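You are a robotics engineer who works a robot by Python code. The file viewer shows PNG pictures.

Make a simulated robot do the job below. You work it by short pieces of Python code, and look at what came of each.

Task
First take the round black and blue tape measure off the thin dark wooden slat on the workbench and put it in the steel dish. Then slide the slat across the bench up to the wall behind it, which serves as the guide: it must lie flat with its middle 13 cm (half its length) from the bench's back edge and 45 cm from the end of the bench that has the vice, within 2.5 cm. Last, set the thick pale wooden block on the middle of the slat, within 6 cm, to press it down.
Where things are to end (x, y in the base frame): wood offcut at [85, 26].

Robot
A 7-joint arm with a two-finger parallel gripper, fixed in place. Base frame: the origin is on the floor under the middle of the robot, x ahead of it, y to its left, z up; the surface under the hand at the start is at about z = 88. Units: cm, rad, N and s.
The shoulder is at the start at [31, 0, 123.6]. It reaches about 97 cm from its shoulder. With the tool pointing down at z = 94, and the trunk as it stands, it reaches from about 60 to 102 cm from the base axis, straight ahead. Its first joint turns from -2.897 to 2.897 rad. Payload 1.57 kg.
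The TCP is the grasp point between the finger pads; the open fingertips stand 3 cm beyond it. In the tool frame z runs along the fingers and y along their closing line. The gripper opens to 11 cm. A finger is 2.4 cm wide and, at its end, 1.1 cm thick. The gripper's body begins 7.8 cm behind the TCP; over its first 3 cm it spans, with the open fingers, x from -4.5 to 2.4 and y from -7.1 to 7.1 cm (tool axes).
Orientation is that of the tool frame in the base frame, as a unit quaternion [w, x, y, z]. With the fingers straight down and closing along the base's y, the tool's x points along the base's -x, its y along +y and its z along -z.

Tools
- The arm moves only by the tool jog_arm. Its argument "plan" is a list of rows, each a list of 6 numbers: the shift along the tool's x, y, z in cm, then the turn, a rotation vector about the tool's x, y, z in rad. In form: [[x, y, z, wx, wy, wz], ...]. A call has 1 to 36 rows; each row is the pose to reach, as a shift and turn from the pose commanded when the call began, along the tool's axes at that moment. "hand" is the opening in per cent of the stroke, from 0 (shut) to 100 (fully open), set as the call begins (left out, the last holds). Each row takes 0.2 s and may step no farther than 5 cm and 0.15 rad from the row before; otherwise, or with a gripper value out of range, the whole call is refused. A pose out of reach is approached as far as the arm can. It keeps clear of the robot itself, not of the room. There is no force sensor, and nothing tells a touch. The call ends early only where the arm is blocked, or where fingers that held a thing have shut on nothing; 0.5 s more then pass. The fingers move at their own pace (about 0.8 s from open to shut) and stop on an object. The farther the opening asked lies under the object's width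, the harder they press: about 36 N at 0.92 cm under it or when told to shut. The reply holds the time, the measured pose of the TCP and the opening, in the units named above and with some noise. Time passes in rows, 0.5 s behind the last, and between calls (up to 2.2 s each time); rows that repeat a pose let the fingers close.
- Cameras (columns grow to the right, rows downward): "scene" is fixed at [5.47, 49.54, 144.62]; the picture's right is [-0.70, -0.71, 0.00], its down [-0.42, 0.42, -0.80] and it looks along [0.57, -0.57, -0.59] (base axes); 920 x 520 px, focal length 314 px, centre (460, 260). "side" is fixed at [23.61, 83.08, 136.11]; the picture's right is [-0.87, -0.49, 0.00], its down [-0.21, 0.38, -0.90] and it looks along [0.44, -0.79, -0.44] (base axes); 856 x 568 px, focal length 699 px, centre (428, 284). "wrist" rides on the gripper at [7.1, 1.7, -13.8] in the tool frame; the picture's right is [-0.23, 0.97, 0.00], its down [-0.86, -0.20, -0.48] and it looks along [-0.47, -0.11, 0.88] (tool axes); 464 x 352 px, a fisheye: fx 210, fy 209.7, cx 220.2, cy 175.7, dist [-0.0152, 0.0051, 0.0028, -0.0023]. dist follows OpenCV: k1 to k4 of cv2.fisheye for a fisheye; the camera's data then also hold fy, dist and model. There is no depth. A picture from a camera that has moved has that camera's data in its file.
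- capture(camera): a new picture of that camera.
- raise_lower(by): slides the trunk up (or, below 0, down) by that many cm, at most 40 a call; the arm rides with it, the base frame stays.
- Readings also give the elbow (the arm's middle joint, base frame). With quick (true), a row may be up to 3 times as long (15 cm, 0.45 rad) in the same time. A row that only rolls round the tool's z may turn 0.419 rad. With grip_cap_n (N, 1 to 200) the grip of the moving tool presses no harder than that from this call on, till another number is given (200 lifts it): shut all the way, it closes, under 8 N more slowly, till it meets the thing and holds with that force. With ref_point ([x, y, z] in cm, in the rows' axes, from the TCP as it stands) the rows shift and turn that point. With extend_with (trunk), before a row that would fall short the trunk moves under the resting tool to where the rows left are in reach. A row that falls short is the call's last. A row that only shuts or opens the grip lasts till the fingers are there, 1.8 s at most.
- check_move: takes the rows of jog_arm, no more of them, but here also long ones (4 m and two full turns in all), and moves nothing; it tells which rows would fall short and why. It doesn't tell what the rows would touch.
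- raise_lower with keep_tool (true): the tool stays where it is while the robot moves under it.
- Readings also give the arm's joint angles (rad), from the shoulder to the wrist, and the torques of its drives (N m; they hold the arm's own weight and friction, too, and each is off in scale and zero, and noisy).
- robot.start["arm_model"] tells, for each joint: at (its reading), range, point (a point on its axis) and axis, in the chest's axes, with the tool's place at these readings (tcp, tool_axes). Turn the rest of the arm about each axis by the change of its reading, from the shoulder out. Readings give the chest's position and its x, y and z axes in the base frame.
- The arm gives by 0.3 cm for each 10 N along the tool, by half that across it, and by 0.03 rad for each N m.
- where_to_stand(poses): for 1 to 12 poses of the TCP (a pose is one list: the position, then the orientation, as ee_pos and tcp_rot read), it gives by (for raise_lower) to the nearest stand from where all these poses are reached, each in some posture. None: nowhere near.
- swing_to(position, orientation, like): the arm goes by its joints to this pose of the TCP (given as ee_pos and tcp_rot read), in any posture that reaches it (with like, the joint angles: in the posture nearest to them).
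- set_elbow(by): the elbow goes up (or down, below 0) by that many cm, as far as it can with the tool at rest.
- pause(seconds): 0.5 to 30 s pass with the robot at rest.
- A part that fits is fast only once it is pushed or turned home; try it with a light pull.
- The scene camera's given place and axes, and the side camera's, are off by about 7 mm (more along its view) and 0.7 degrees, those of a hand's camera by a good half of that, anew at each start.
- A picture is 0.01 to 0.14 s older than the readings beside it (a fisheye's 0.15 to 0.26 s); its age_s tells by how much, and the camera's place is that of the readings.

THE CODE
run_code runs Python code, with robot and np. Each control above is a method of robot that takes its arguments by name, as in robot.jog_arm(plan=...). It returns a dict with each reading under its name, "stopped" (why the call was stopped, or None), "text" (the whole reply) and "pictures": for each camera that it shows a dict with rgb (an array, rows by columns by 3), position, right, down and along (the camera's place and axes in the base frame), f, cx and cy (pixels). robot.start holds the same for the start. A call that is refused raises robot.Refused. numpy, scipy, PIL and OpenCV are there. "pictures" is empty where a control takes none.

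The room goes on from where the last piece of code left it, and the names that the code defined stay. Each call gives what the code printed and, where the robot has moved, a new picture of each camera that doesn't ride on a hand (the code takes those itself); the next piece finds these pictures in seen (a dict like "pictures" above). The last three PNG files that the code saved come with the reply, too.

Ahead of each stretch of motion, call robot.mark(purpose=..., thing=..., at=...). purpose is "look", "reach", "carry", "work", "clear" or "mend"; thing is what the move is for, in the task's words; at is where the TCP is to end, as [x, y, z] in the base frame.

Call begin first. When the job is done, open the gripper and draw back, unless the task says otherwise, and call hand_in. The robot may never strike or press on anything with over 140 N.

Request:
begin()

```text
The code runs in /workdir/runs/start0.
clock: 0.0
ee_pos: [63.73, 27.76, 119.79]
tcp_rot: [0.0, 0.0, 1.0, 0.0]
finger_gap: 11.0
joint angles: [0.265, 1.922, -1.271, 1.929, -1.134, 1.71, -1.393]
joint torques: [0.46, 13.6, 11.68, -1.52, 0.01, 0.16, 0.04]
elbow: [66.21, -5.7, 137.75]
trunk travel left (down, up): [-41.1, 19.9]
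chest position: [31.15, 0.03, 123.49]
chest axes: [[1.0, 0.0, -0.0007], [0.0, 1.0, -0.0004], [0.0007, 0.0004, 1.0]]
at 0 s; pictures: scene, side
```

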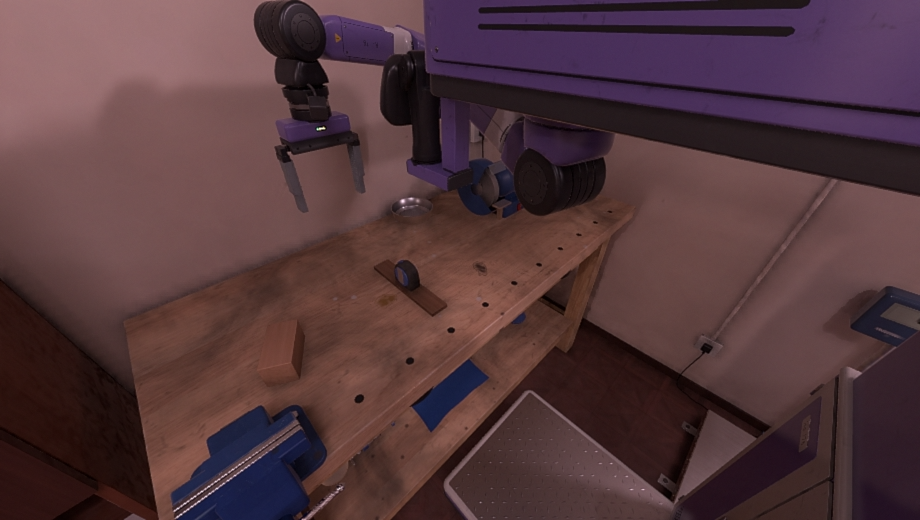

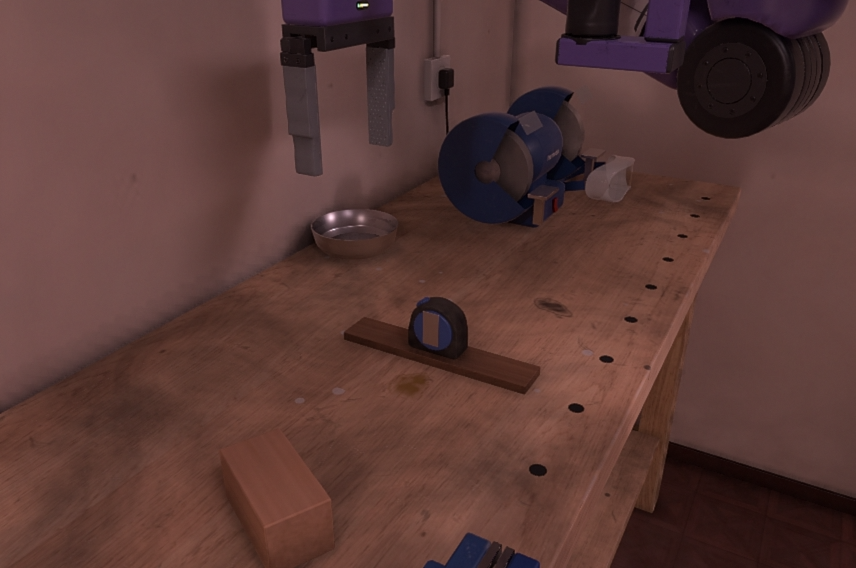

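```python
import numpy as np, cv2
from PIL import Image
print(robot.start.keys())
print(robot.start['arm_model'])
print(robot.start['text'])
P={}
for c in ['scene','side','wrist']:
    r=robot.capture(camera=c)
    P[c]=r['pictures'][c]
    print(c,{k:v for k,v in P[c].items() if k!='rgb'})
def crop(p,x0,y0,x1,y1,s,name,gain=1.6):
    im=np.clip(p['rgb'][y0:y1,x0:x1].astype(float)*gain,0,255).astype(np.uint8)
    im=cv2.resize(im,None,fx=s,fy=s,interpolation=cv2.INTER_CUBIC)
    Image.fromarray(im).save(name)
crop(P['wrist'],0,0,464,352,2,'w.png')
crop(P['side'],280,180,580,420,4,'a.png')
crop(P['scene'],230,180,480,400,4,'b.png')
```

```text
dict_keys(['stopped', 'text', 'clock', 'ee_pos', 'tcp_rot', 'finger_gap', 'joint angles', 'joint torques', 'elbow', 'trunk travel left (down, up)', 'chest position', 'chest axes', 'pictures', 'arm_model'])
{'at': [0.26477, 1.92108, -1.2699, 1.92911, -1.13377, 1.71112, -1.39295], 'range': [[-2.86234, 2.86234], [-1.46608, 2.16421], [-2.56563, 2.56563], [0.03491, 2.56563], [-2.86234, 2.86234], [-2.00713, 2.00713], [-3.00197, 3.00197]], 'point': [[-0.09, -0.05, 10.1], [-0.08, -0.05, 0.1], [10.29, -2.87, 4.03], [35.08, -5.83, 14.27], [36.6, 5.11, 17.39], [32.56, 27.53, 20.63], [32.56, 27.53, 13.63]], 'axis': [[0.0007, 0.0004, -1.0], [-0.2617, -0.9651, -0.0006], [0.9063, -0.246, 0.3437], [-0.3945, -0.2007, 0.8967], [-0.1759, 0.9743, 0.1407], [-0.9841, -0.1775, -0.0007], [0.0005, 0.0009, -1.0]], 'slides': [False, False, False, False, False, False, False], 'tcp': [32.57, 27.55, -3.67], 'tool_axes': [[-1.0, -0.0006, -0.0006], [-0.0006, 1.0, 0.0009], [0.0005, 0.0009, -1.0]]}
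clock: 0.0
ee_pos: [63.73, 27.76, 119.79]
tcp_rot: [0.0, 0.0, 1.0, 0.0]
finger_gap: 11.0
joint angles: [0.265, 1.922, -1.271, 1.929, -1.134, 1.71, -1.393]
joint torques: [0.46, 13.6, 11.68, -1.52, 0.01, 0.16, 0.04]
elbow: [66.21, -5.7, 137.75]
trunk travel left (down, up): [-41.1, 19.9]
chest position: [31.15, 0.03, 123.49]
chest axes: [[1.0, 0.0, -0.0007], [0.0, 1.0, -0.0004], [0.0007, 0.0004, 1.0]]
scene {'position': array([  5.47,  49.54, 144.62]), 'right': array([-0.7035, -0.7107,  0.    ]), 'down': array([-0.4218,  0.4176, -0.8048]), 'along': array([ 0.5719, -0.5662, -0.5936]), 'f': 313.9, 'cx': 460.0, 'cy': 260.0, 'age_s': 0.026}
side {'position': array([ 23.61,  83.08, 136.11]), 'right': array([-0.873 , -0.4878,  0.    ]), 'down': array([-0.2133,  0.3818, -0.8993]), 'along': array([ 0.4387, -0.7851, -0.4373]), 'f': 698.7, 'cx': 428.0, 'cy': 284.0, 'age_s': 0.05}
wrist {'position': array([ 56.67,  29.14, 133.63]), 'right': array([ 2.270e-01,  9.739e-01, -9.000e-04]), 'down': array([ 0.8556, -0.199 ,  0.4779]), 'along': array([ 0.4653, -0.1093, -0.8784]), 'f': 210.0, 'cx': 220.2, 'cy': 175.7, 'fy': 209.7, 'dist': array([-0.0152,  0.0051,  0.0028, -0.0023]), 'model': 'fisheye', 'age_s': 0.225}
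at 0 s; pictures: w.png, a.png, b.png
```

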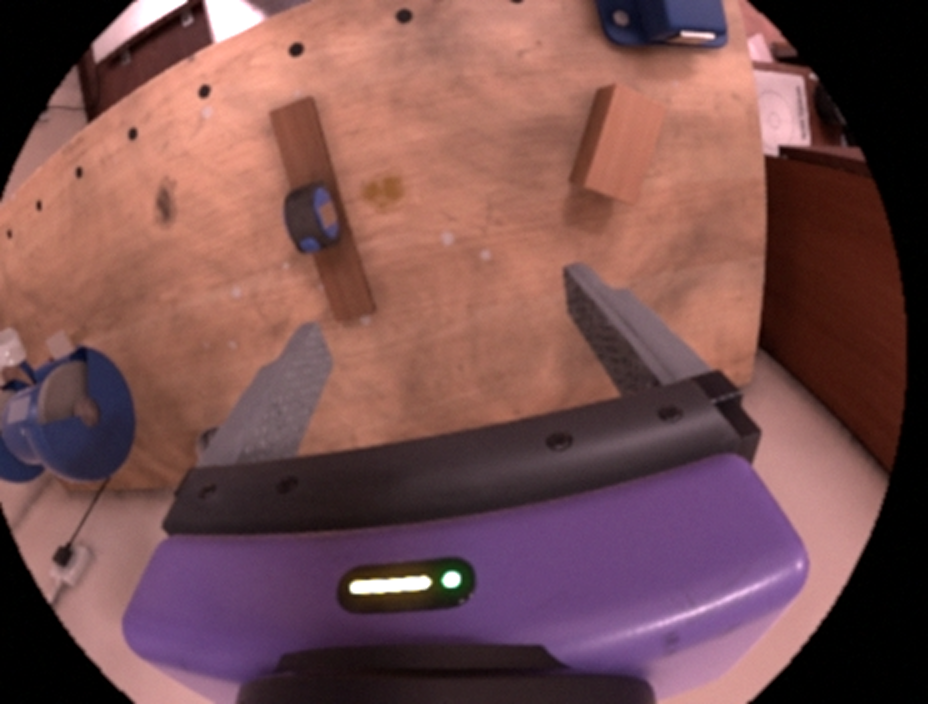

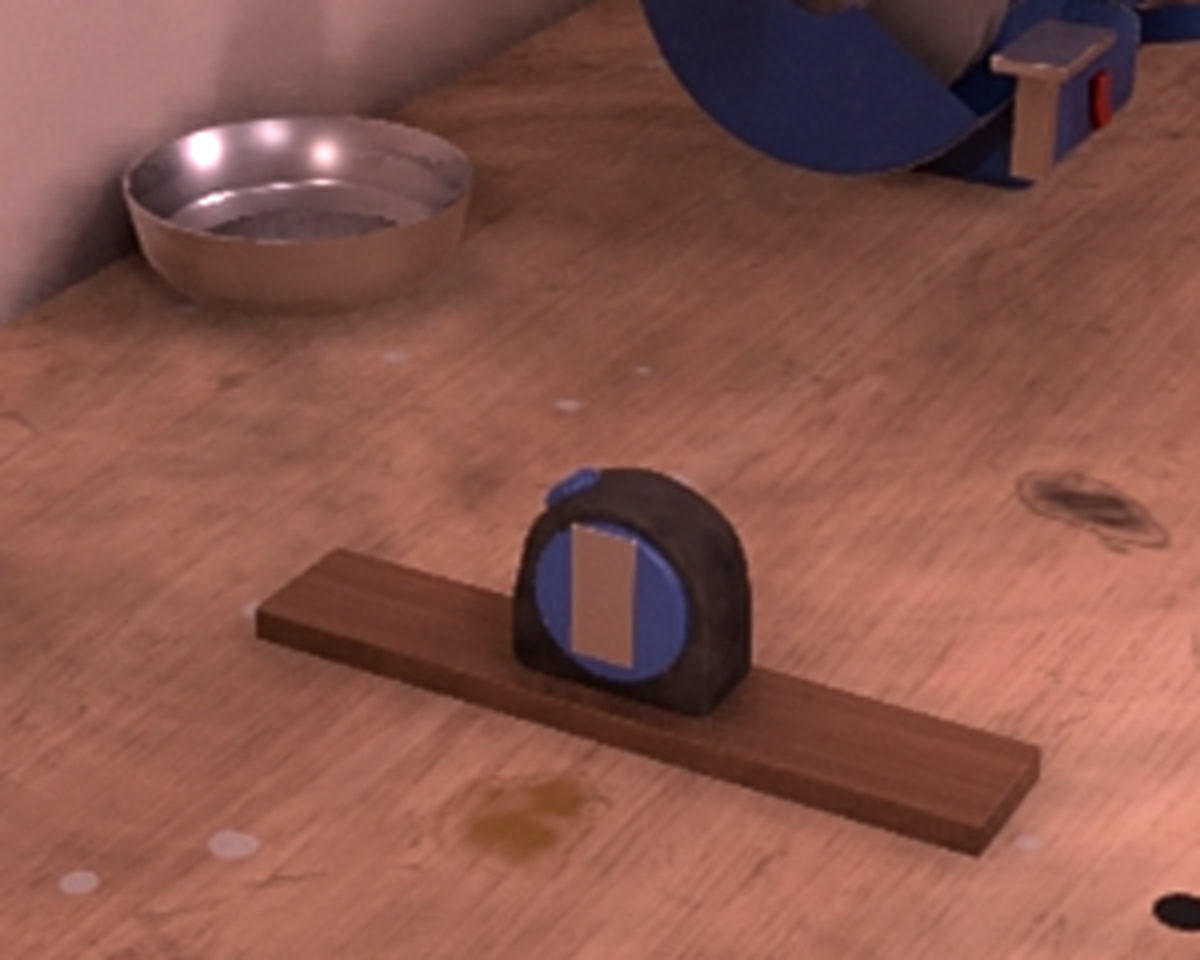

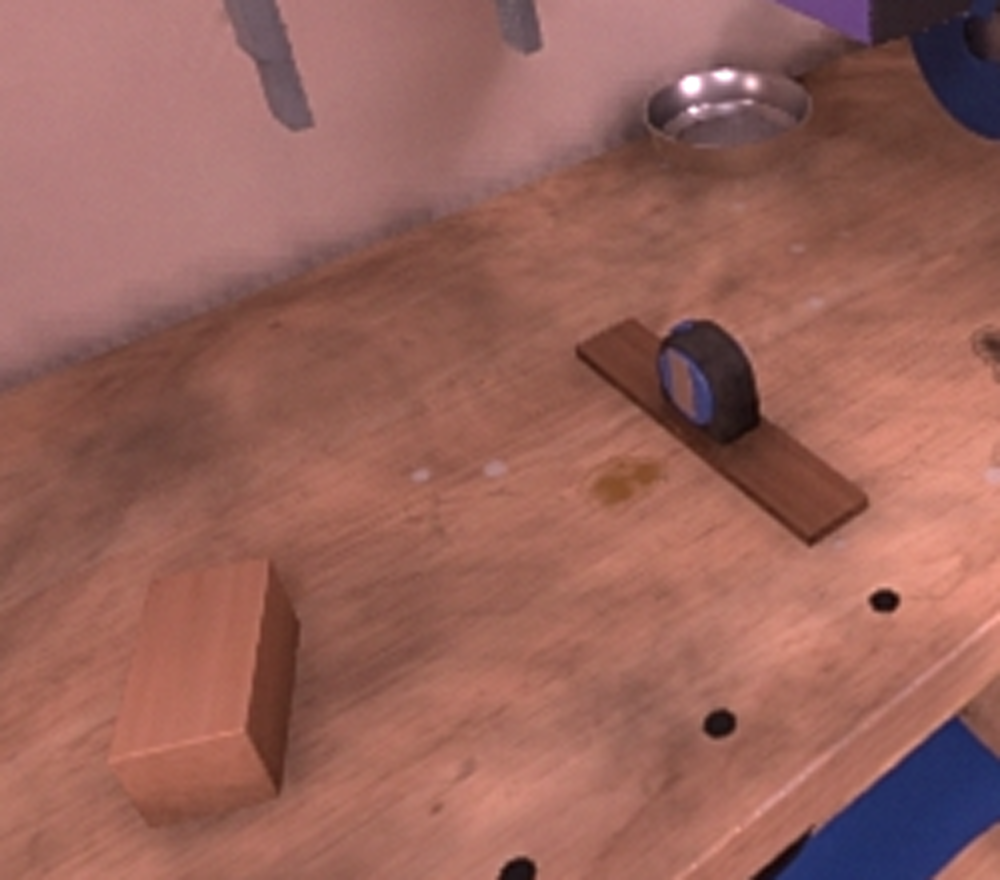

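```python
from scipy.spatial.transform import Rotation as Rot
from scipy.optimize import least_squares
np.set_printoptions(precision=2,suppress=True,linewidth=150)
def camR(p): return np.stack([p['right'],p['down'],p['along']],1)
def ray(p,u,v):
    if p.get('model')=='fisheye':
        K=np.array([[p['f'],0,p['cx']],[0,p['fy'],p['cy']],[0,0,1.]])
        xy=cv2.fisheye.undistortPoints(np.array([[[u,v]]],float),K,np.array(p['dist']))[0,0]
        d=np.array([xy[0],xy[1],1])
    else: d=np.array([(u-p['cx'])/p['f'],(v-p['cy'])/p['f'],1])
    d=camR(p)@d
    return np.array(p['position'],float),d/np.linalg.norm(d)
def proj(p,X):
    X=np.atleast_2d(np.array(X,float)); c=(X-p['position'])@camR(p)
    if p.get('model')=='fisheye':
        r=np.hypot(c[:,0],c[:,1])+1e-12; th=np.arctan2(r,c[:,2]); k=p['dist']
        td=th*(1+k[0]*th**2+k[1]*th**4+k[2]*th**6+k[3]*th**8)
        return np.stack([p['cx']+p['f']*td*c[:,0]/r,p['cy']+p['fy']*td*c[:,1]/r],1)
    return np.stack([p['cx']+p['f']*c[:,0]/c[:,2],p['cy']+p['f']*c[:,1]/c[:,2]],1)
def onz(p,u,v,z):
    o,d=ray(p,u,v); return o+d*(z-o[2])/d[2]
def tri(obs):
    A=np.zeros((3,3));b=np.zeros(3);rs=[]
    for p,u,v in obs:
        o,d=ray(p,u,v);M=np.eye(3)-np.outer(d,d);A+=M;b+=M@o;rs.append((o,M))
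    X=np.linalg.solve(A,b); return X,[round(float(np.linalg.norm(M@(X-o))),2) for o,M in rs]
def ortho(p,z,x0=30,x1=110,y0=-40,y1=80,s=8,gain=1.5):
    # image: up=+x, left=+y
    xs=x1-(np.arange(int((x1-x0)*s))+.5)/s; ys=y1-(np.arange(int((y1-y0)*s))+.5)/s
    X,Y=np.meshgrid(xs,ys,indexing='ij')
    uv=proj(p,np.stack([X.ravel(),Y.ravel(),np.full(X.size,z)],1)).reshape(X.shape+(2,)).astype(np.float32)
    im=cv2.remap(p['rgb'],uv[...,0],uv[...,1],cv2.INTER_CUBIC)
    im=np.clip(im*float(gain),0,255).astype(np.uint8)
    for x in range(int(np.ceil(x0/10)*10),int(x1)+1,10):
        for y in range(int(np.ceil(y0/10)*10),int(y1)+1,10):
            c=(int((y1-y)*s),int((x1-x)*s))
            cv2.drawMarker(im,c,(0,255,0),cv2.MARKER_CROSS,8,1)
            cv2.putText(im,f'{x},{y}',(c[0]+2,c[1]-3),0,.33,(0,255,0),1)
    return im
for c,g in [('scene',1.7),('side',1.6),('wrist',1.0)]:
    Image.fromarray(ortho(P[c],88,gain=g)).save(f'o_{c}.png')
```

```text
at 0 s; pictures: o_scene.png, o_side.png, o_wrist.png
```

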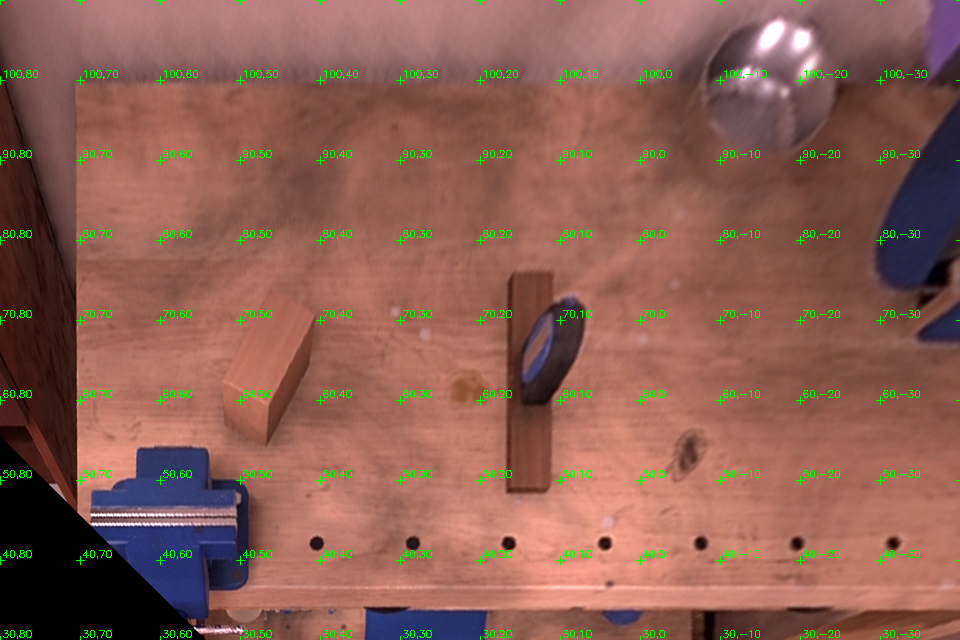

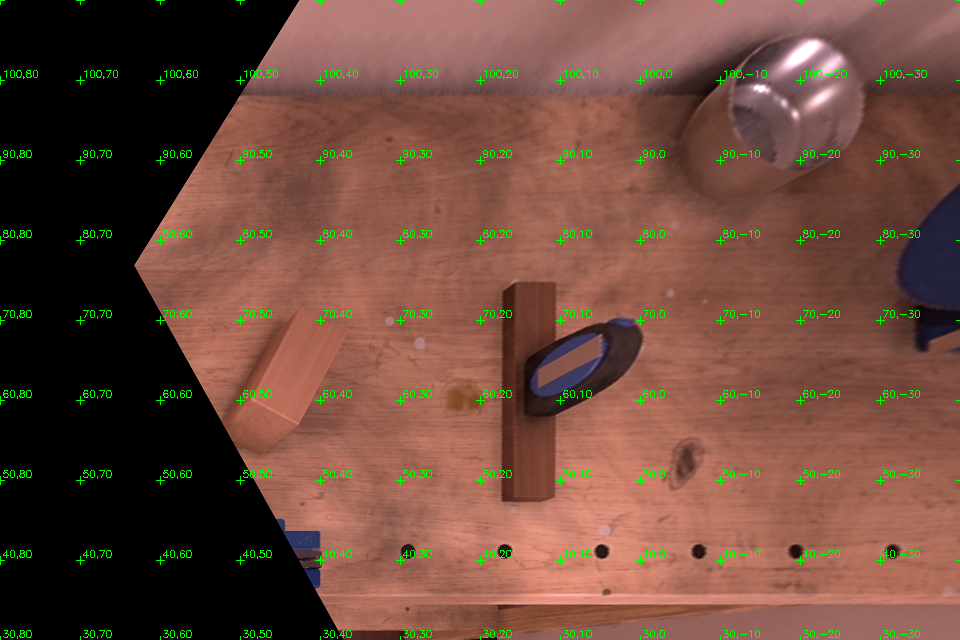

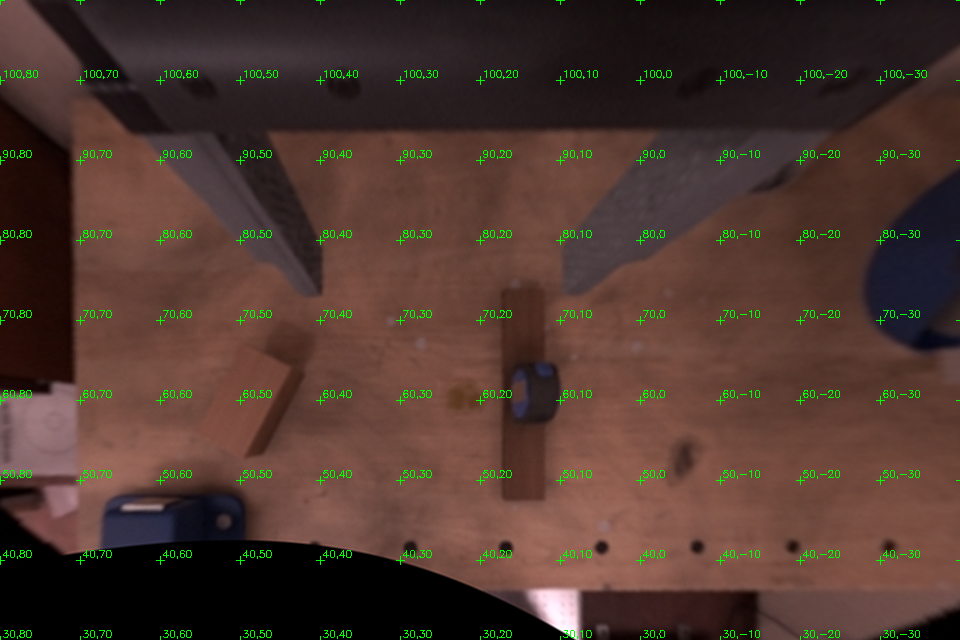

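```python
def avg(c,n=6):
    ps=[robot.capture(camera=c)['pictures'][c] for _ in range(n)]
    p=dict(ps[-1]); p['rgb']=np.mean([q['rgb'].astype(np.float32) for q in ps],0)
    for k in ['position','right','down','along']: p[k]=np.mean([q[k] for q in ps],0)
    return p
P0={c:avg(c) for c in ['scene','side','wrist']}
print(robot.capture(camera='side')['clock'])
def gcrop(p,x0,y0,x1,y1,s,gain=1.6,step=10,pts=None):
    im=np.clip(p['rgb'][y0:y1,x0:x1].astype(float)*gain,0,255).astype(np.uint8)
    im=cv2.resize(im,None,fx=s,fy=s,interpolation=cv2.INTER_CUBIC)
    for x in range(-(-x0//step)*step,x1,step):
        X=int((x-x0+.5)*s); cv2.line(im,(X,0),(X,8),(0,255,0),1); cv2.putText(im,str(x),(X-12,20),0,.4,(0,255,0),1)
    for y in range(-(-y0//step)*step,y1,step):
        Y=int((y-y0+.5)*s); cv2.line(im,(0,Y),(8,Y),(0,255,0),1); cv2.putText(im,str(y),(10,Y+4),0,.4,(0,255,0),1)
    if pts is not None:
        for u,v in pts: cv2.circle(im,(int((u-x0+.5)*s),int((v-y0+.5)*s)),2,(0,255,255),-1)
    return im
def sv(im,n): Image.fromarray(im).save(n)
tcp=np.array(robot.start['ee_pos'])
tips=[tcp+[dx,s*dy,-3] for s in(1,-1) for dx in(-1.2,1.2) for dy in (5.5,6.6)]
sv(gcrop(P0['side'],260,0,420,190,5,pts=proj(P0['side'],tips)),'a.png')
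sv(gcrop(P0['scene'],240,0,400,220,4,pts=proj(P0['scene'],tips)),'b.png')
sv(gcrop(P0['wrist'],90,20,380,240,4,gain=1.2,pts=proj(P0['wrist'],tips)),'w.png')
```

```text
Traceback (most recent call last):
  File "code3", line 8, in <module>
    print(robot.capture(camera='side')['clock'])
          ~~~~~~~~~~~~~~~~~~~~~~~~~~~~^^^^^^^^^
KeyError: 'clock'
at 0 s; pictures: none, as the robot has not moved
```

```python
def gcrop(p,x0,y0,x1,y1,s,gain=1.6,step=10,pts=None):
    im=np.clip(p['rgb'][y0:y1,x0:x1].astype(float)*gain,0,255).astype(np.uint8)
    im=cv2.resize(im,None,fx=s,fy=s,interpolation=cv2.INTER_CUBIC)
    for x in range(-(-x0//step)*step,x1,step):
        X=int((x-x0+.5)*s); cv2.line(im,(X,0),(X,8),(0,255,0),1); cv2.putText(im,str(x),(X-12,20),0,.4,(0,255,0),1)
    for y in range(-(-y0//step)*step,y1,step):
        Y=int((y-y0+.5)*s); cv2.line(im,(0,Y),(8,Y),(0,255,0),1); cv2.putText(im,str(y),(10,Y+4),0,.4,(0,255,0),1)
    if pts is not None:
        for u,v in pts: cv2.circle(im,(int((u-x0+.5)*s),int((v-y0+.5)*s)),2,(0,255,255),-1)
    return im
def sv(im,n): Image.fromarray(im).save(n)
tcp=np.array(robot.start['ee_pos'])
tips=[tcp+[dx,s*dy,-3] for s in(1,-1) for dx in(-1.2,1.2) for dy in (5.5,6.6)]
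sv(gcrop(P0['side'],260,0,420,190,5,pts=proj(P0['side'],tips)),'a.png')
sv(gcrop(P0['scene'],240,0,400,220,4,pts=proj(P0['scene'],tips)),'b.png')
sv(gcrop(P0['wrist'],90,20,380,240,4,gain=1.2,pts=proj(P0['wrist'],tips)),'w.png')
```

```text
at 0 s; pictures: a.png, b.png, w.png
```

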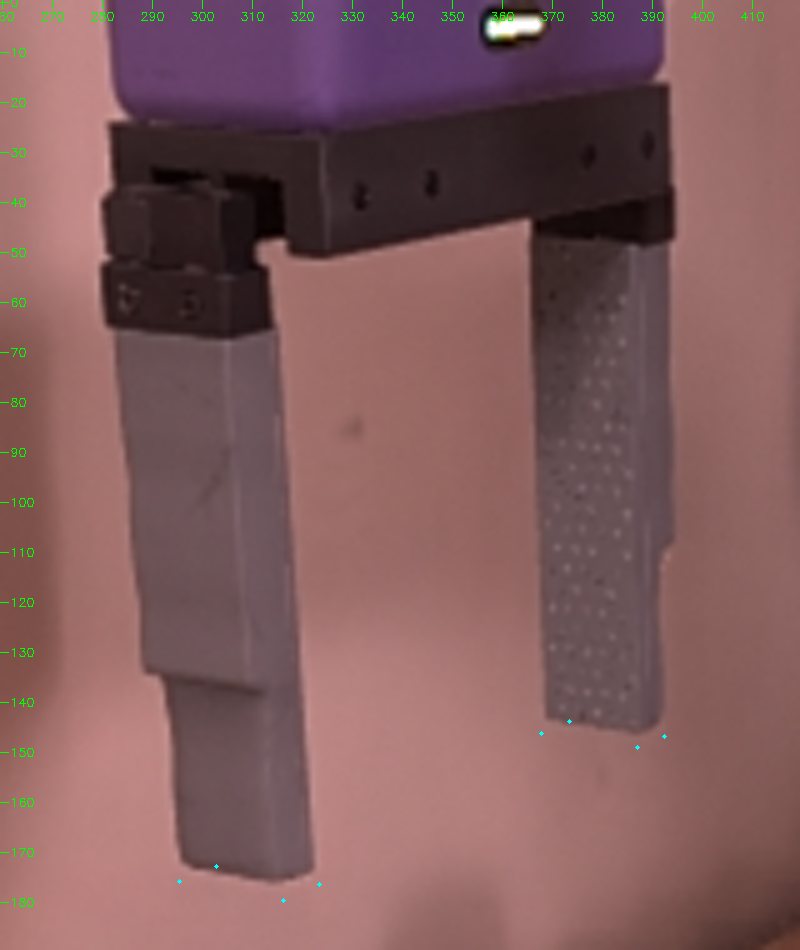

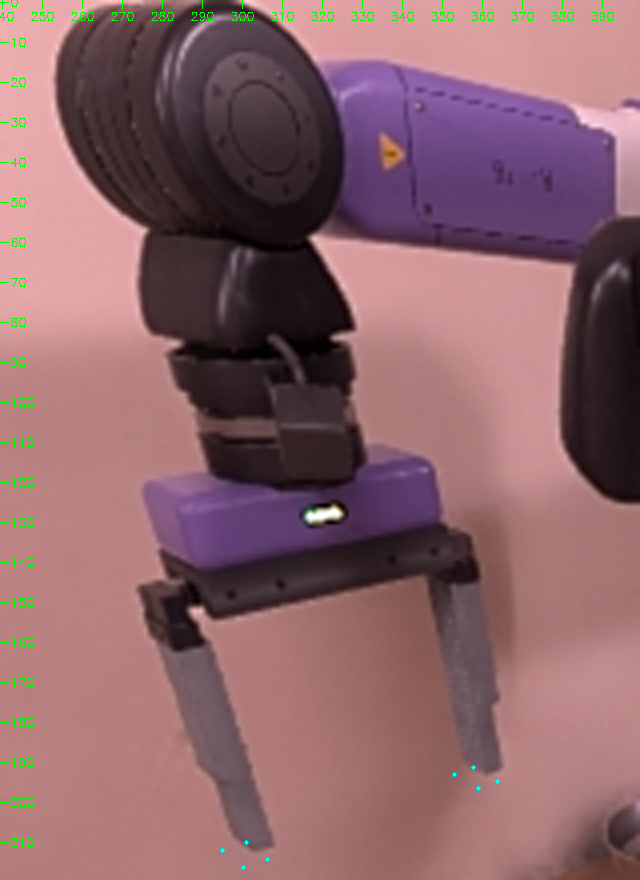

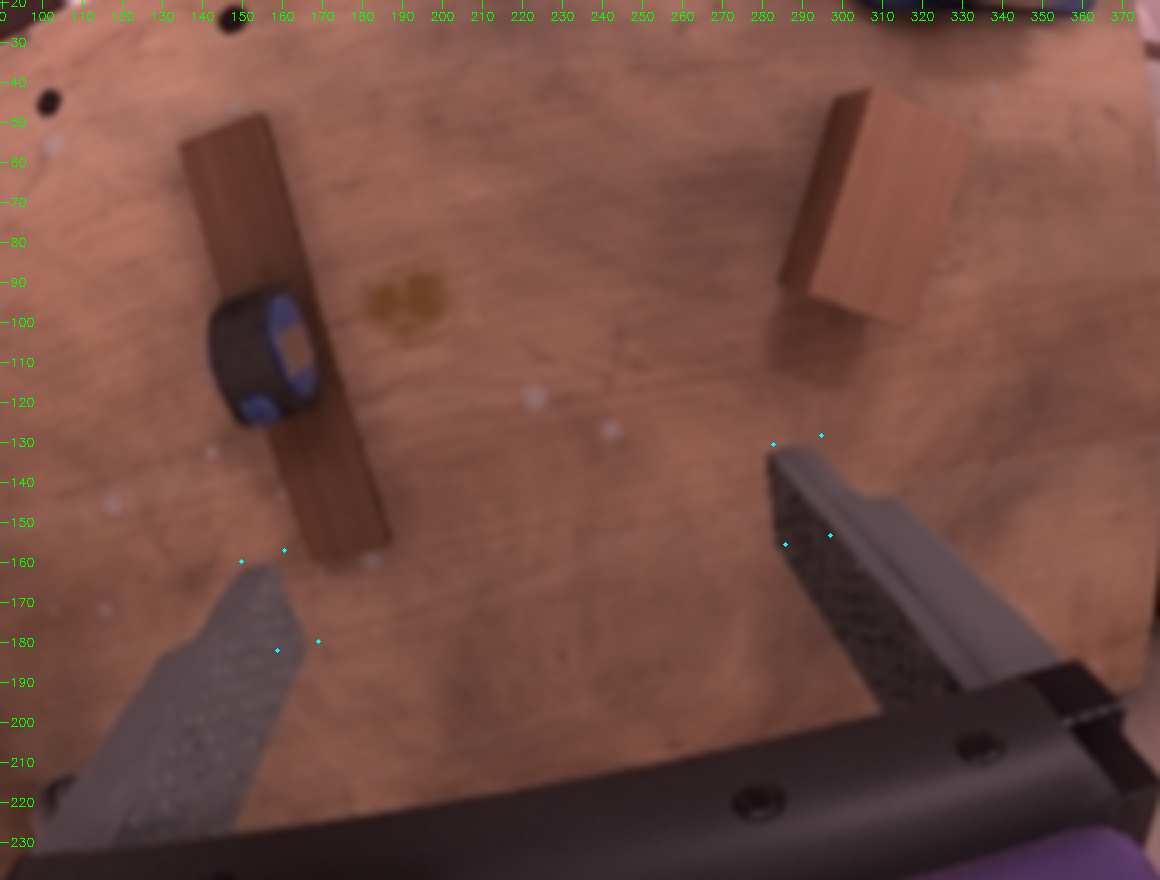

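```python
def patch(p,c,z,r=2.5,s=20):
    n=int(2*r*s); g=(np.arange(n)+.5)/s-r
    X,Y=np.meshgrid(c[0]+g,c[1]+g,indexing='ij')
    uv=proj(p,np.stack([X.ravel(),Y.ravel(),np.full(X.size,z)],1)).reshape(X.shape+(2,)).astype(np.float32)
    return cv2.remap(p['rgb'].astype(np.float32),uv[...,0],uv[...,1],cv2.INTER_CUBIC),X,Y
def blob(p,c,kind,z=88,r=2.5):
    im,X,Y=patch(p,c,z,r)
    g=-im[...,0] if kind=='d' else im[...,2]-0.35*im[...,0]
    g=cv2.GaussianBlur(g,(0,0),3); g=g-np.median(g)
    m=(g>0.5*g.max()).astype(np.uint8); n,l=cv2.connectedComponents(m)
    k=l[np.unravel_index(g.argmax(),g.shape)]; m=l==k
    q=np.array([X[m].mean(),Y[m].mean(),z]); return q,proj(p,q)[0],g.max()
feat={'h1':((41.5,28.8),'d'),'h2':((41.5,16.8),'d'),'h3':((41.5,4.8),'d'),'h4':((41.5,-7.3),'d'),'h5':((41.5,-19.3),'d'),'h6':((41.5,-31.3),'d'),
 's1':((70.3,31.1),'w'),'s2':((67.5,27.3),'w'),'s3':((44.2,4.4),'w'),'s4':((73.8,-3.8),'w')}
OBS=[]
for k,(c,kind) in feat.items():
    for cam in P0:
        q,uv,a=blob(P0[cam],c,kind); OBS.append((cam,k,uv)); print(k,cam,q,uv,round(float(a),1))
sv(gcrop(P0['side'],330,280,560,410,5,gain=2),'a.png')
sv(gcrop(P0['side'],200,410,360,568,6,gain=2),'b.png')
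sv(gcrop(P0['scene'],240,305,330,395,10,gain=2),'c.png')
```

```text
h1 scene [42.07 28.38 88.  ] [409.45 360.49] 74.8
h1 side [41.07 29.01 88.  ] [537.37 469.56] 75.0
h1 wrist [39.38 30.01 88.  ] [205.52  -2.02] 106.6
h2 scene [42.05 16.4  88.  ] [450.67 329.82] 99.1
h2 side [41.05 16.9  88.  ] [575.77 407.69] 100.9
h2 wrist [41.51 16.77 88.  ] [147.74  24.35] 104.0
h3 scene [42.05  4.37 88.  ] [484.97 304.18] 111.5
h3 side [41.05  4.77 88.  ] [606.06 358.74] 107.6
h3 wrist [41.56  4.79 88.  ] [101.75  45.25] 113.4
h4 scene [42.07 -7.65 88.  ] [513.78 282.56] 93.9
h4 side [41.05 -7.38 88.  ] [630.49 319.1 ] 89.8
h4 wrist [41.62 -7.2  88.  ] [65.86 66.55] 94.2
h5 scene [ 42.04 -19.66  88.  ] [538.56 264.17] 83.6
h5 side [ 41.08 -19.49  88.  ] [650.5  286.42] 81.3
h5 wrist [ 41.68 -19.13  88.  ] [39.11 85.84] 75.8
h6 scene [ 42.06 -31.66  88.  ] [559.84 248.21] 88.1
h6 side [ 41.04 -31.59  88.  ] [667.64 259.09] 87.6
h6 wrist [ 41.65 -31.14  88.  ] [ 19.03 102.35] 74.9
s1 scene [71.02 30.58 88.  ] [334.82 298.36] 22.4
s1 side [69.86 31.28 88.  ] [299.26 400.08] 23.8
s1 wrist [69.84 31.12 88.  ] [242.34 126.97] 21.8
s2 scene [68.16 26.82 88.  ] [353.42 296.75] 21.7
s2 side [67.03 27.49 88.  ] [337.93 390.65] 24.2
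s2 wrist [67.04 27.37 88.  ] [223.25 118.7 ] 24.4
s3 scene [44.69  4.03 88.  ] [478.25 298.46] 22.9
s3 side [43.7   4.44 88.  ] [586.87 352.31] 23.3
s3 wrist [44.17  4.46 88.  ] [103.13  55.49] 22.0
s4 scene [74.5  -4.37 88.  ] [428.95 241.63] 11.6
s4 side [73.34 -3.8  88.  ] [421.52 280.78] 19.7
s4 wrist [73.37 -3.53 88.  ] [115.91 171.91] 11.8
at 0 s; pictures: a.png, b.png, c.png
```

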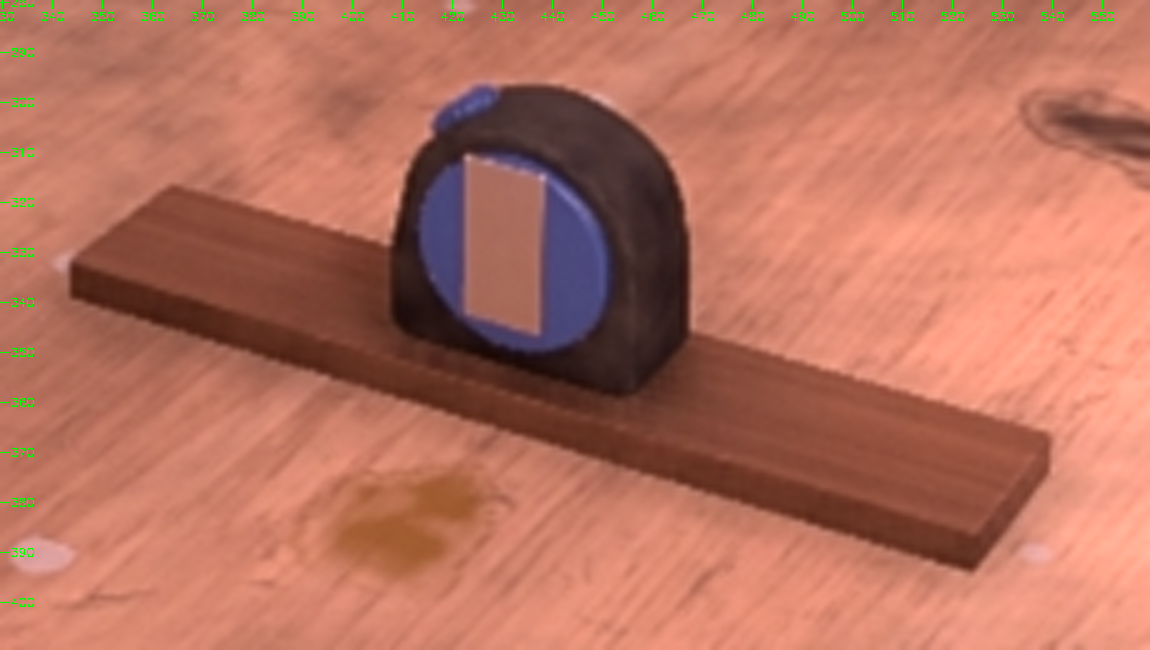

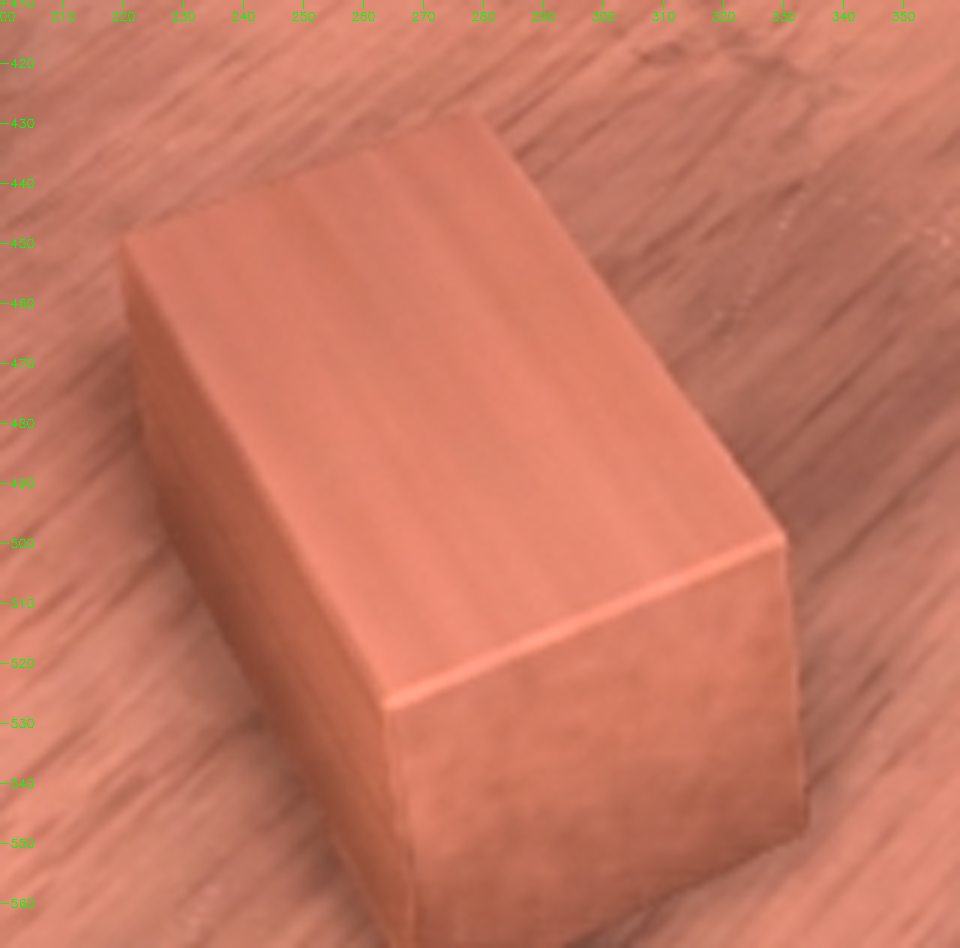

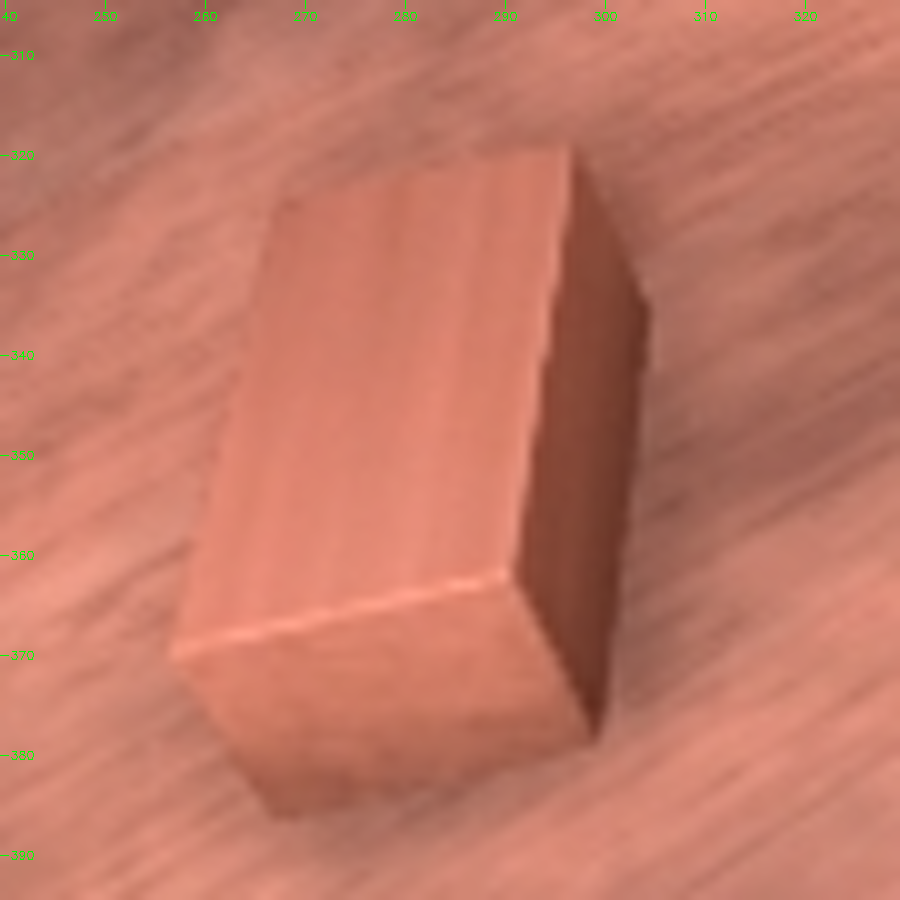

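```python
OBS=[o for o in OBS if not(o[0]=='wrist' and o[1]=='h1')]
def Rq(q): return Rot.from_quat([q[1],q[2],q[3],q[0]]).as_matrix()
views={'scene':(P0['scene'],'scene',None),'side':(P0['side'],'side',None),'wrist':(P0['wrist'],'wrist',None)}
def corr(p,d):
    q=dict(p); R=camR(p); R2=R@Rot.from_rotvec(d[3:]).as_matrix()
    q['position']=p['position']+R@d[:3]; q['right'],q['down'],q['along']=R2.T
    return q
T=lambda dx,dy: tcp+[dx,dy,-3]
KN=[('side',T(-1.2,6.6),(315,176)),('side',T(1.2,6.6),(296,172.5)),('side',T(-1.2,5.5),(322.5,173.5)),('side',T(1.2,-5.5),(368.6,143.3)),('side',T(-1.2,-5.5),(387,146)),('side',T(-1.2,-6.6),(392,144)),
('scene',T(1.2,6.6),(297.5,208.5)),('scene',T(-1.2,6.6),(302,212.5)),('scene',T(-1.2,5.5),(308,211)),('scene',T(1.2,-5.5),(355,189.5)),('scene',T(-1.2,-5.5),(360.5,193)),('scene',T(-1.2,-6.6),(365,191.5)),
('wrist',T(-1.2,5.5),(281,133)),('wrist',T(-1.2,6.6),(292,130.5)),('wrist',T(1.2,5.5),(283.5,156)),('wrist',T(-1.2,-5.5),(158,160)),('wrist',T(-1.2,-6.6),(149,162)),('wrist',T(1.2,-5.5),(166,180))]
FREE=[('side','bA',(219.5,449)),('side','bB',(279,427.5)),('side','bC',(330.5,499)),('side','bD',(264,526.5)),
('scene','bA',(267,325)),('scene','bB',(296.7,318.7)),('scene','bC',(290.7,362)),('scene','bD',(256.5,370)),
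('wrist','bA',(318,101)),('wrist','bB',(291.5,92.5)),('wrist','bC',(307.5,41)),('wrist','bD',(333.5,53))]
CAMS=['scene','side','wrist']
def BA(verbose=True):
    fk=sorted({o[1] for o in OBS}); gk=sorted({o[1] for o in FREE})
    x0=[0.]*18+[88.]
    for k in fk:
        o=[o for o in OBS if o[1]==k][0]; x0+=list(onz(views[o[0]][0],*o[2],88)[:2])
    for k in gk: x0+=list(tri([(views[o[0]][0],*o[2]) for o in FREE if o[1]==k])[0])
    def un(x):
        D={c:x[6*i:6*i+6] for i,c in enumerate(CAMS)}; zb=x[18]
        pts={k:np.array([*x[19+2*i:21+2*i],zb]) for i,k in enumerate(fk)}; b=19+2*len(fk)
        pts.update({k:x[b+3*i:b+3*i+3] for i,k in enumerate(gk)}); return D,zb,pts
    def res(x):
        D,zb,pts=un(x); V={k:corr(v[0],D[v[1]]) for k,v in views.items()}; r=[]
        for v,k,uv in OBS: r+=list((proj(V[v],pts[k])[0]-uv)/0.4)
        for v,k,uv in FREE: r+=list((proj(V[v],pts[k])[0]-uv)/0.8)
        for v,X,uv in KN: r+=list((proj(V[v],X)[0]-uv)/1.2)
        for c in CAMS:
            s=0.55 if c=='wrist' else 1
            r+=list(D[c][:3]/(np.array([.45,.45,.7])*s))+list(D[c][3:]/(0.008*s))
        r.append((zb-88)/0.6)
        return np.array(r)
    S=least_squares(res,np.array(x0),x_scale='jac',loss='soft_l1',f_scale=2)
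    D,zb,pts=un(S.x); cov=np.linalg.inv(S.jac.T@S.jac)
    if verbose:
        print('rms',np.sqrt(np.mean(S.fun**2)),'zb',zb,'+-',np.sqrt(cov[18,18]))
        for c in D: print(c,D[c][:3],np.degrees(D[c][3:]))
        for k in pts: print(k,pts[k])
    return D,zb,pts
D,zb,pts=BA()
C={c:corr(P0[c],D[c]) for c in CAMS}
s=C['side']
print('slat bottom',onz(s,343.7,338.7,zb),onz(s,524.3,393.5,zb),onz(s,539.2,373,zb))
for h in(1.0,1.2): print('slat top',h,[onz(s,*uv,zb+h) for uv in[(343.7,332),(364.3,316.3),(539.5,366.3),(524.7,386.5)]])
print('tape base',[onz(s,*uv,zb+1.2) for uv in[(408.5,345.5),(455.5,359),(467.5,347)]])
sv(gcrop(C['side'],300,195,410,270,9,gain=2),'a.png')
sv(gcrop(C['scene'],365,185,455,325,7,gain=2),'b.png')
sv(gcrop(C['wrist'],125,40,200,170,8,gain=1.8),'c.png')
```

```text
rms 0.3801227761494903 zb 87.97205744830868 +- 0.19519215811853122
scene [-0.14  0.1  -0.59] [-0.43  0.12 -0.46]
side [0.16 0.11 0.69] [-0.06 -0.17 -0.11]
wrist [ 0.22 -0.1  -0.16] [ 0.09 -0.03  0.07]
h1 [41.2  29.   87.97]
h2 [41.23 17.01 87.97]
h3 [41.26  5.   87.97]
h4 [41.31 -7.02 87.97]
h5 [ 41.36 -19.    87.97]
h6 [ 41.37 -30.98  87.97]
s1 [69.7  31.38 87.97]
s2 [66.91 27.62 87.97]
s3 [43.89  4.68 87.97]
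s4 [73.23 -3.31 87.97]
bA [65.41 47.44 93.98]
bB [62.96 42.1  93.77]
bC [52.97 47.34 93.62]
bD [55.65 52.57 93.76]
slat bottom [73.43 17.35 87.97] [47.43 17.28 87.97] [47.5  12.29 87.97]
slat top 1.0 [array([73.42, 17.28, 88.97]), array([73.48, 12.28, 88.97]), array([47.52, 12.34, 88.97]), array([47.44, 17.3 , 88.97])]
slat top 1.2 [array([73.21, 17.56, 89.17]), array([73.27, 12.58, 89.17]), array([47.42, 12.64, 89.17]), array([47.33, 17.58, 89.17])]
tape base [array([63.91, 16.3 , 89.17]), array([57.14, 16.21, 89.17]), array([57.13, 12.9 , 89.17])]
at 0 s; pictures: a.png, b.png, c.png
```

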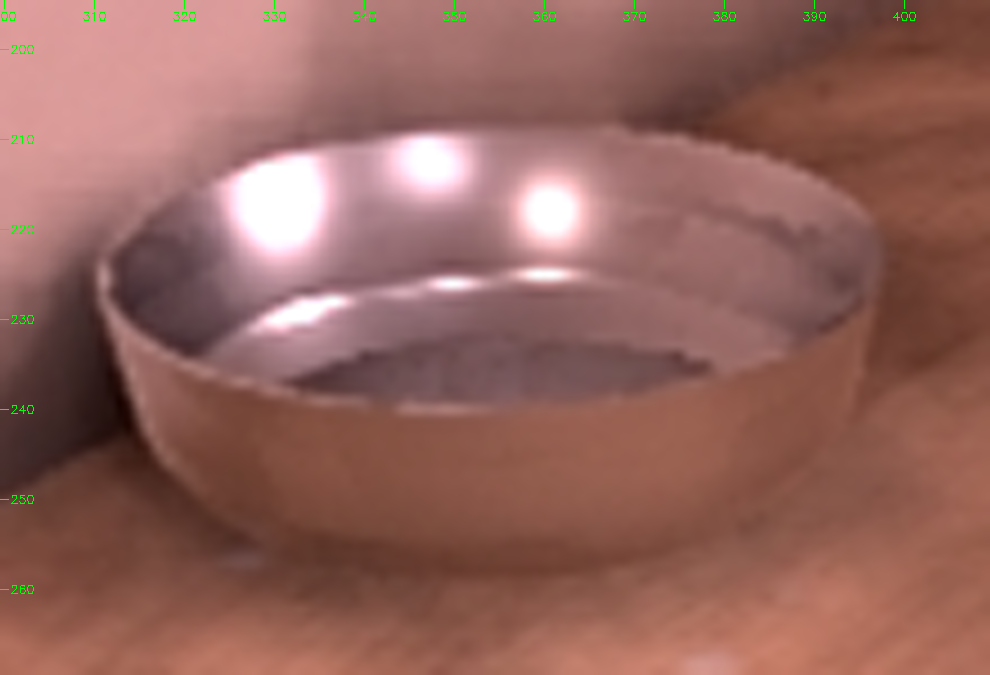

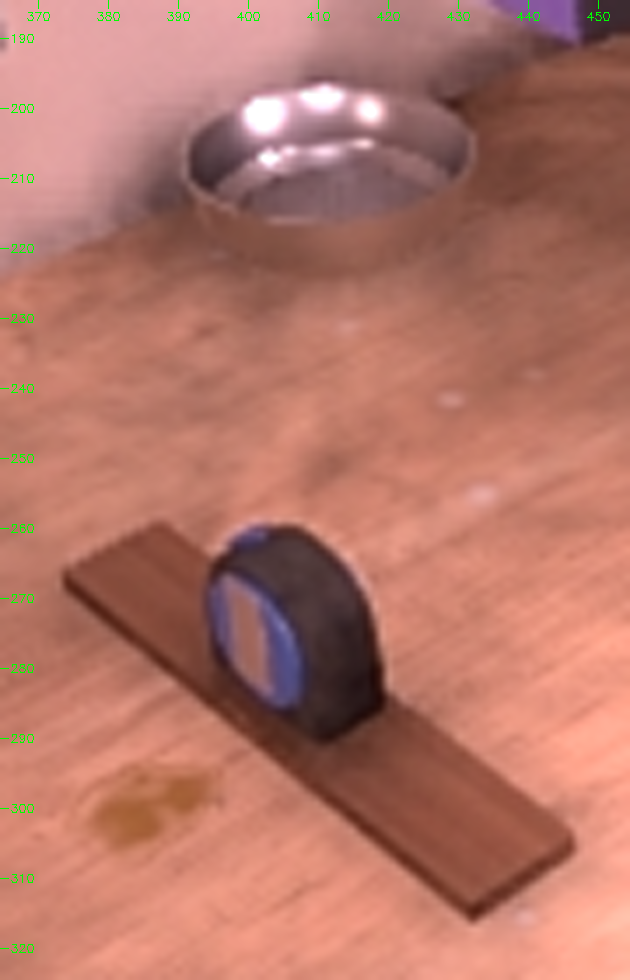

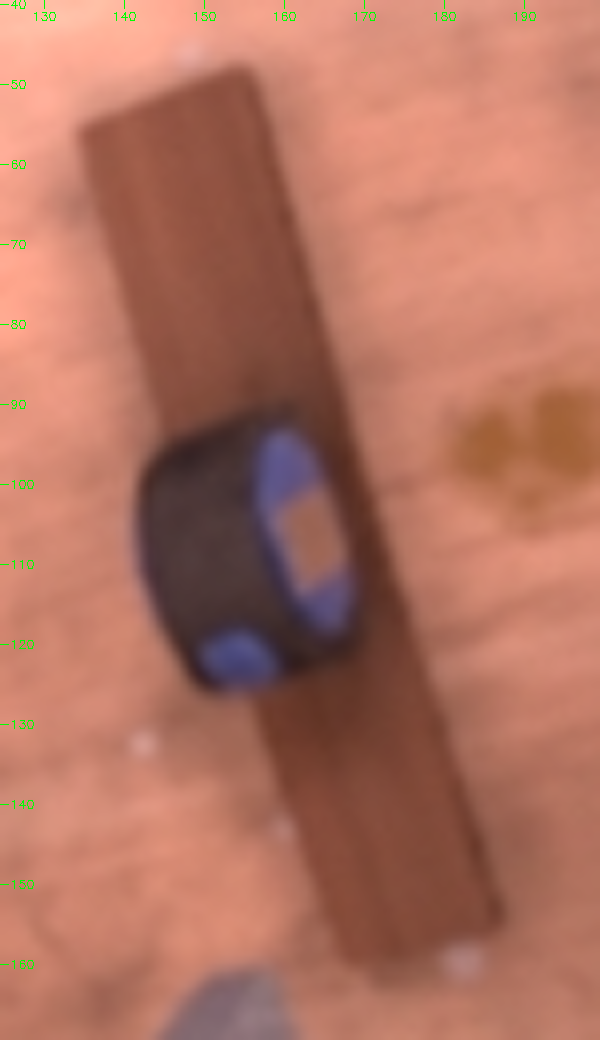

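```python
rim_s=[(310.3,225),(316,217.5),(330,211.5),(350,208.4),(370,208.7),(385,212),(395,218),(397.7,223),(394,230),(380,236.3),(365,239.3),(350,240.3),(335,238.8),(320,234.8),(313,230)]
rim_c=[(390.3,208),(394,202),(402,198),(412,196.5),(422,197.5),(430,201),(432.7,205.5),(429,211),(420,215),(408,216.5),(398,215),(392,211.5)]
def rr(x):
    return [np.linalg.norm(onz(C[c],*uv,x[2])[:2]-x[:2])-x[3] for c,L in(('side',rim_s),('scene',rim_c)) for uv in L]
S=least_squares(rr,[91,-10,92,7]); print('dish',S.x,np.std(S.fun))
print('dish base front',onz(C['side'],355,258.5,zb), onz(C['scene'],414,224,zb))
for z in (88.2,88.5): print('floor back',z,[onz(C['side'],*uv,z) for uv in[(332,237),(343,233),(355,232),(368,232.7),(379,235.5)]])
# tape
for n,o in {'clipTL':[('side',422.6,310.3),('scene',396,266.5),('wrist',163,114)],'clipTR':[('side',438.5,314.5),('scene',400.7,269.5),('wrist',159,103)],'clipBR':[('side',437.6,346.8),('scene',404,284.5),('wrist',165,100)],'clipBL':[('side',422.5,342),('scene',399.3,281),('wrist',168.3,110)],'button':[('side',423,301),('scene',400.3,261.3),('wrist',154.3,122)]}.items():
    print(n,tri([(C[c],u,v) for c,u,v in o]))
print('tape base',[onz(C['side'],*uv,zb+1.0) for uv in[(408.5,345.5),(455.5,359),(467.5,347)]],[onz(C['scene'],*uv,zb+1.0) for uv in[(411,291),(419.7,285.5)]])
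a=ortho(C['scene'],zb,85,105,-25,80,10,2); b=ortho(C['side'],zb,85,105,-25,80,10,2); c=ortho(C['wrist'],zb,85,105,-25,80,10,2)
sv(np.vstack([a,b,c]),'a.png')
dn=[0,0,1,0]
print(robot.where_to_stand(poses=[[60.5,14.5,93.5]+dn,[90.5,-9,93]+dn,[90.5,-9,103]+dn,[61,14.8,91.2]+dn,[85,26,91.2]+dn,[59.2,47.3,93]+dn])['text'])
```

```text
dish [90.36 -9.77 92.27  7.62] 0.1352676495745554
dish base front [87.32 -5.32 87.97] [85.68 -6.79 87.97]
floor back 88.2 [array([ 96.09, -10.74,  88.2 ]), array([ 95.5 , -13.29,  88.2 ]), array([ 93.87, -14.78,  88.2 ]), array([ 91.61, -15.66,  88.2 ]), array([ 89.12, -15.5 ,  88.2 ])]
floor back 88.5 [array([ 95.63, -10.15,  88.5 ]), array([ 95.05, -12.69,  88.5 ]), array([ 93.43, -14.16,  88.5 ]), array([ 91.18, -15.04,  88.5 ]), array([ 88.7 , -14.89,  88.5 ])]
clipTL (array([61.4 , 17.11, 95.36]), [0.06, 0.02, 0.05])
clipTR (array([59.18, 17.13, 95.52]), [0.16, 0.16, 0.05])
clipBR (array([59.26, 16.88, 90.57]), [0.1, 0.1, 0.06])
clipBL (array([61.48, 16.85, 90.5 ]), [0.17, 0.2, 0.14])
button (array([62.47, 14.99, 95.39]), [0.02, 0.02, 0.02])
tape base [array([64.08, 16.01, 88.97]), array([57.28, 15.93, 88.97]), array([57.27, 12.6 , 88.97])] [array([57.36, 16.11, 88.97]), array([57.48, 13.11, 88.97])]
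by: 0.0
at 0 s; pictures: scene, side, a.png
```

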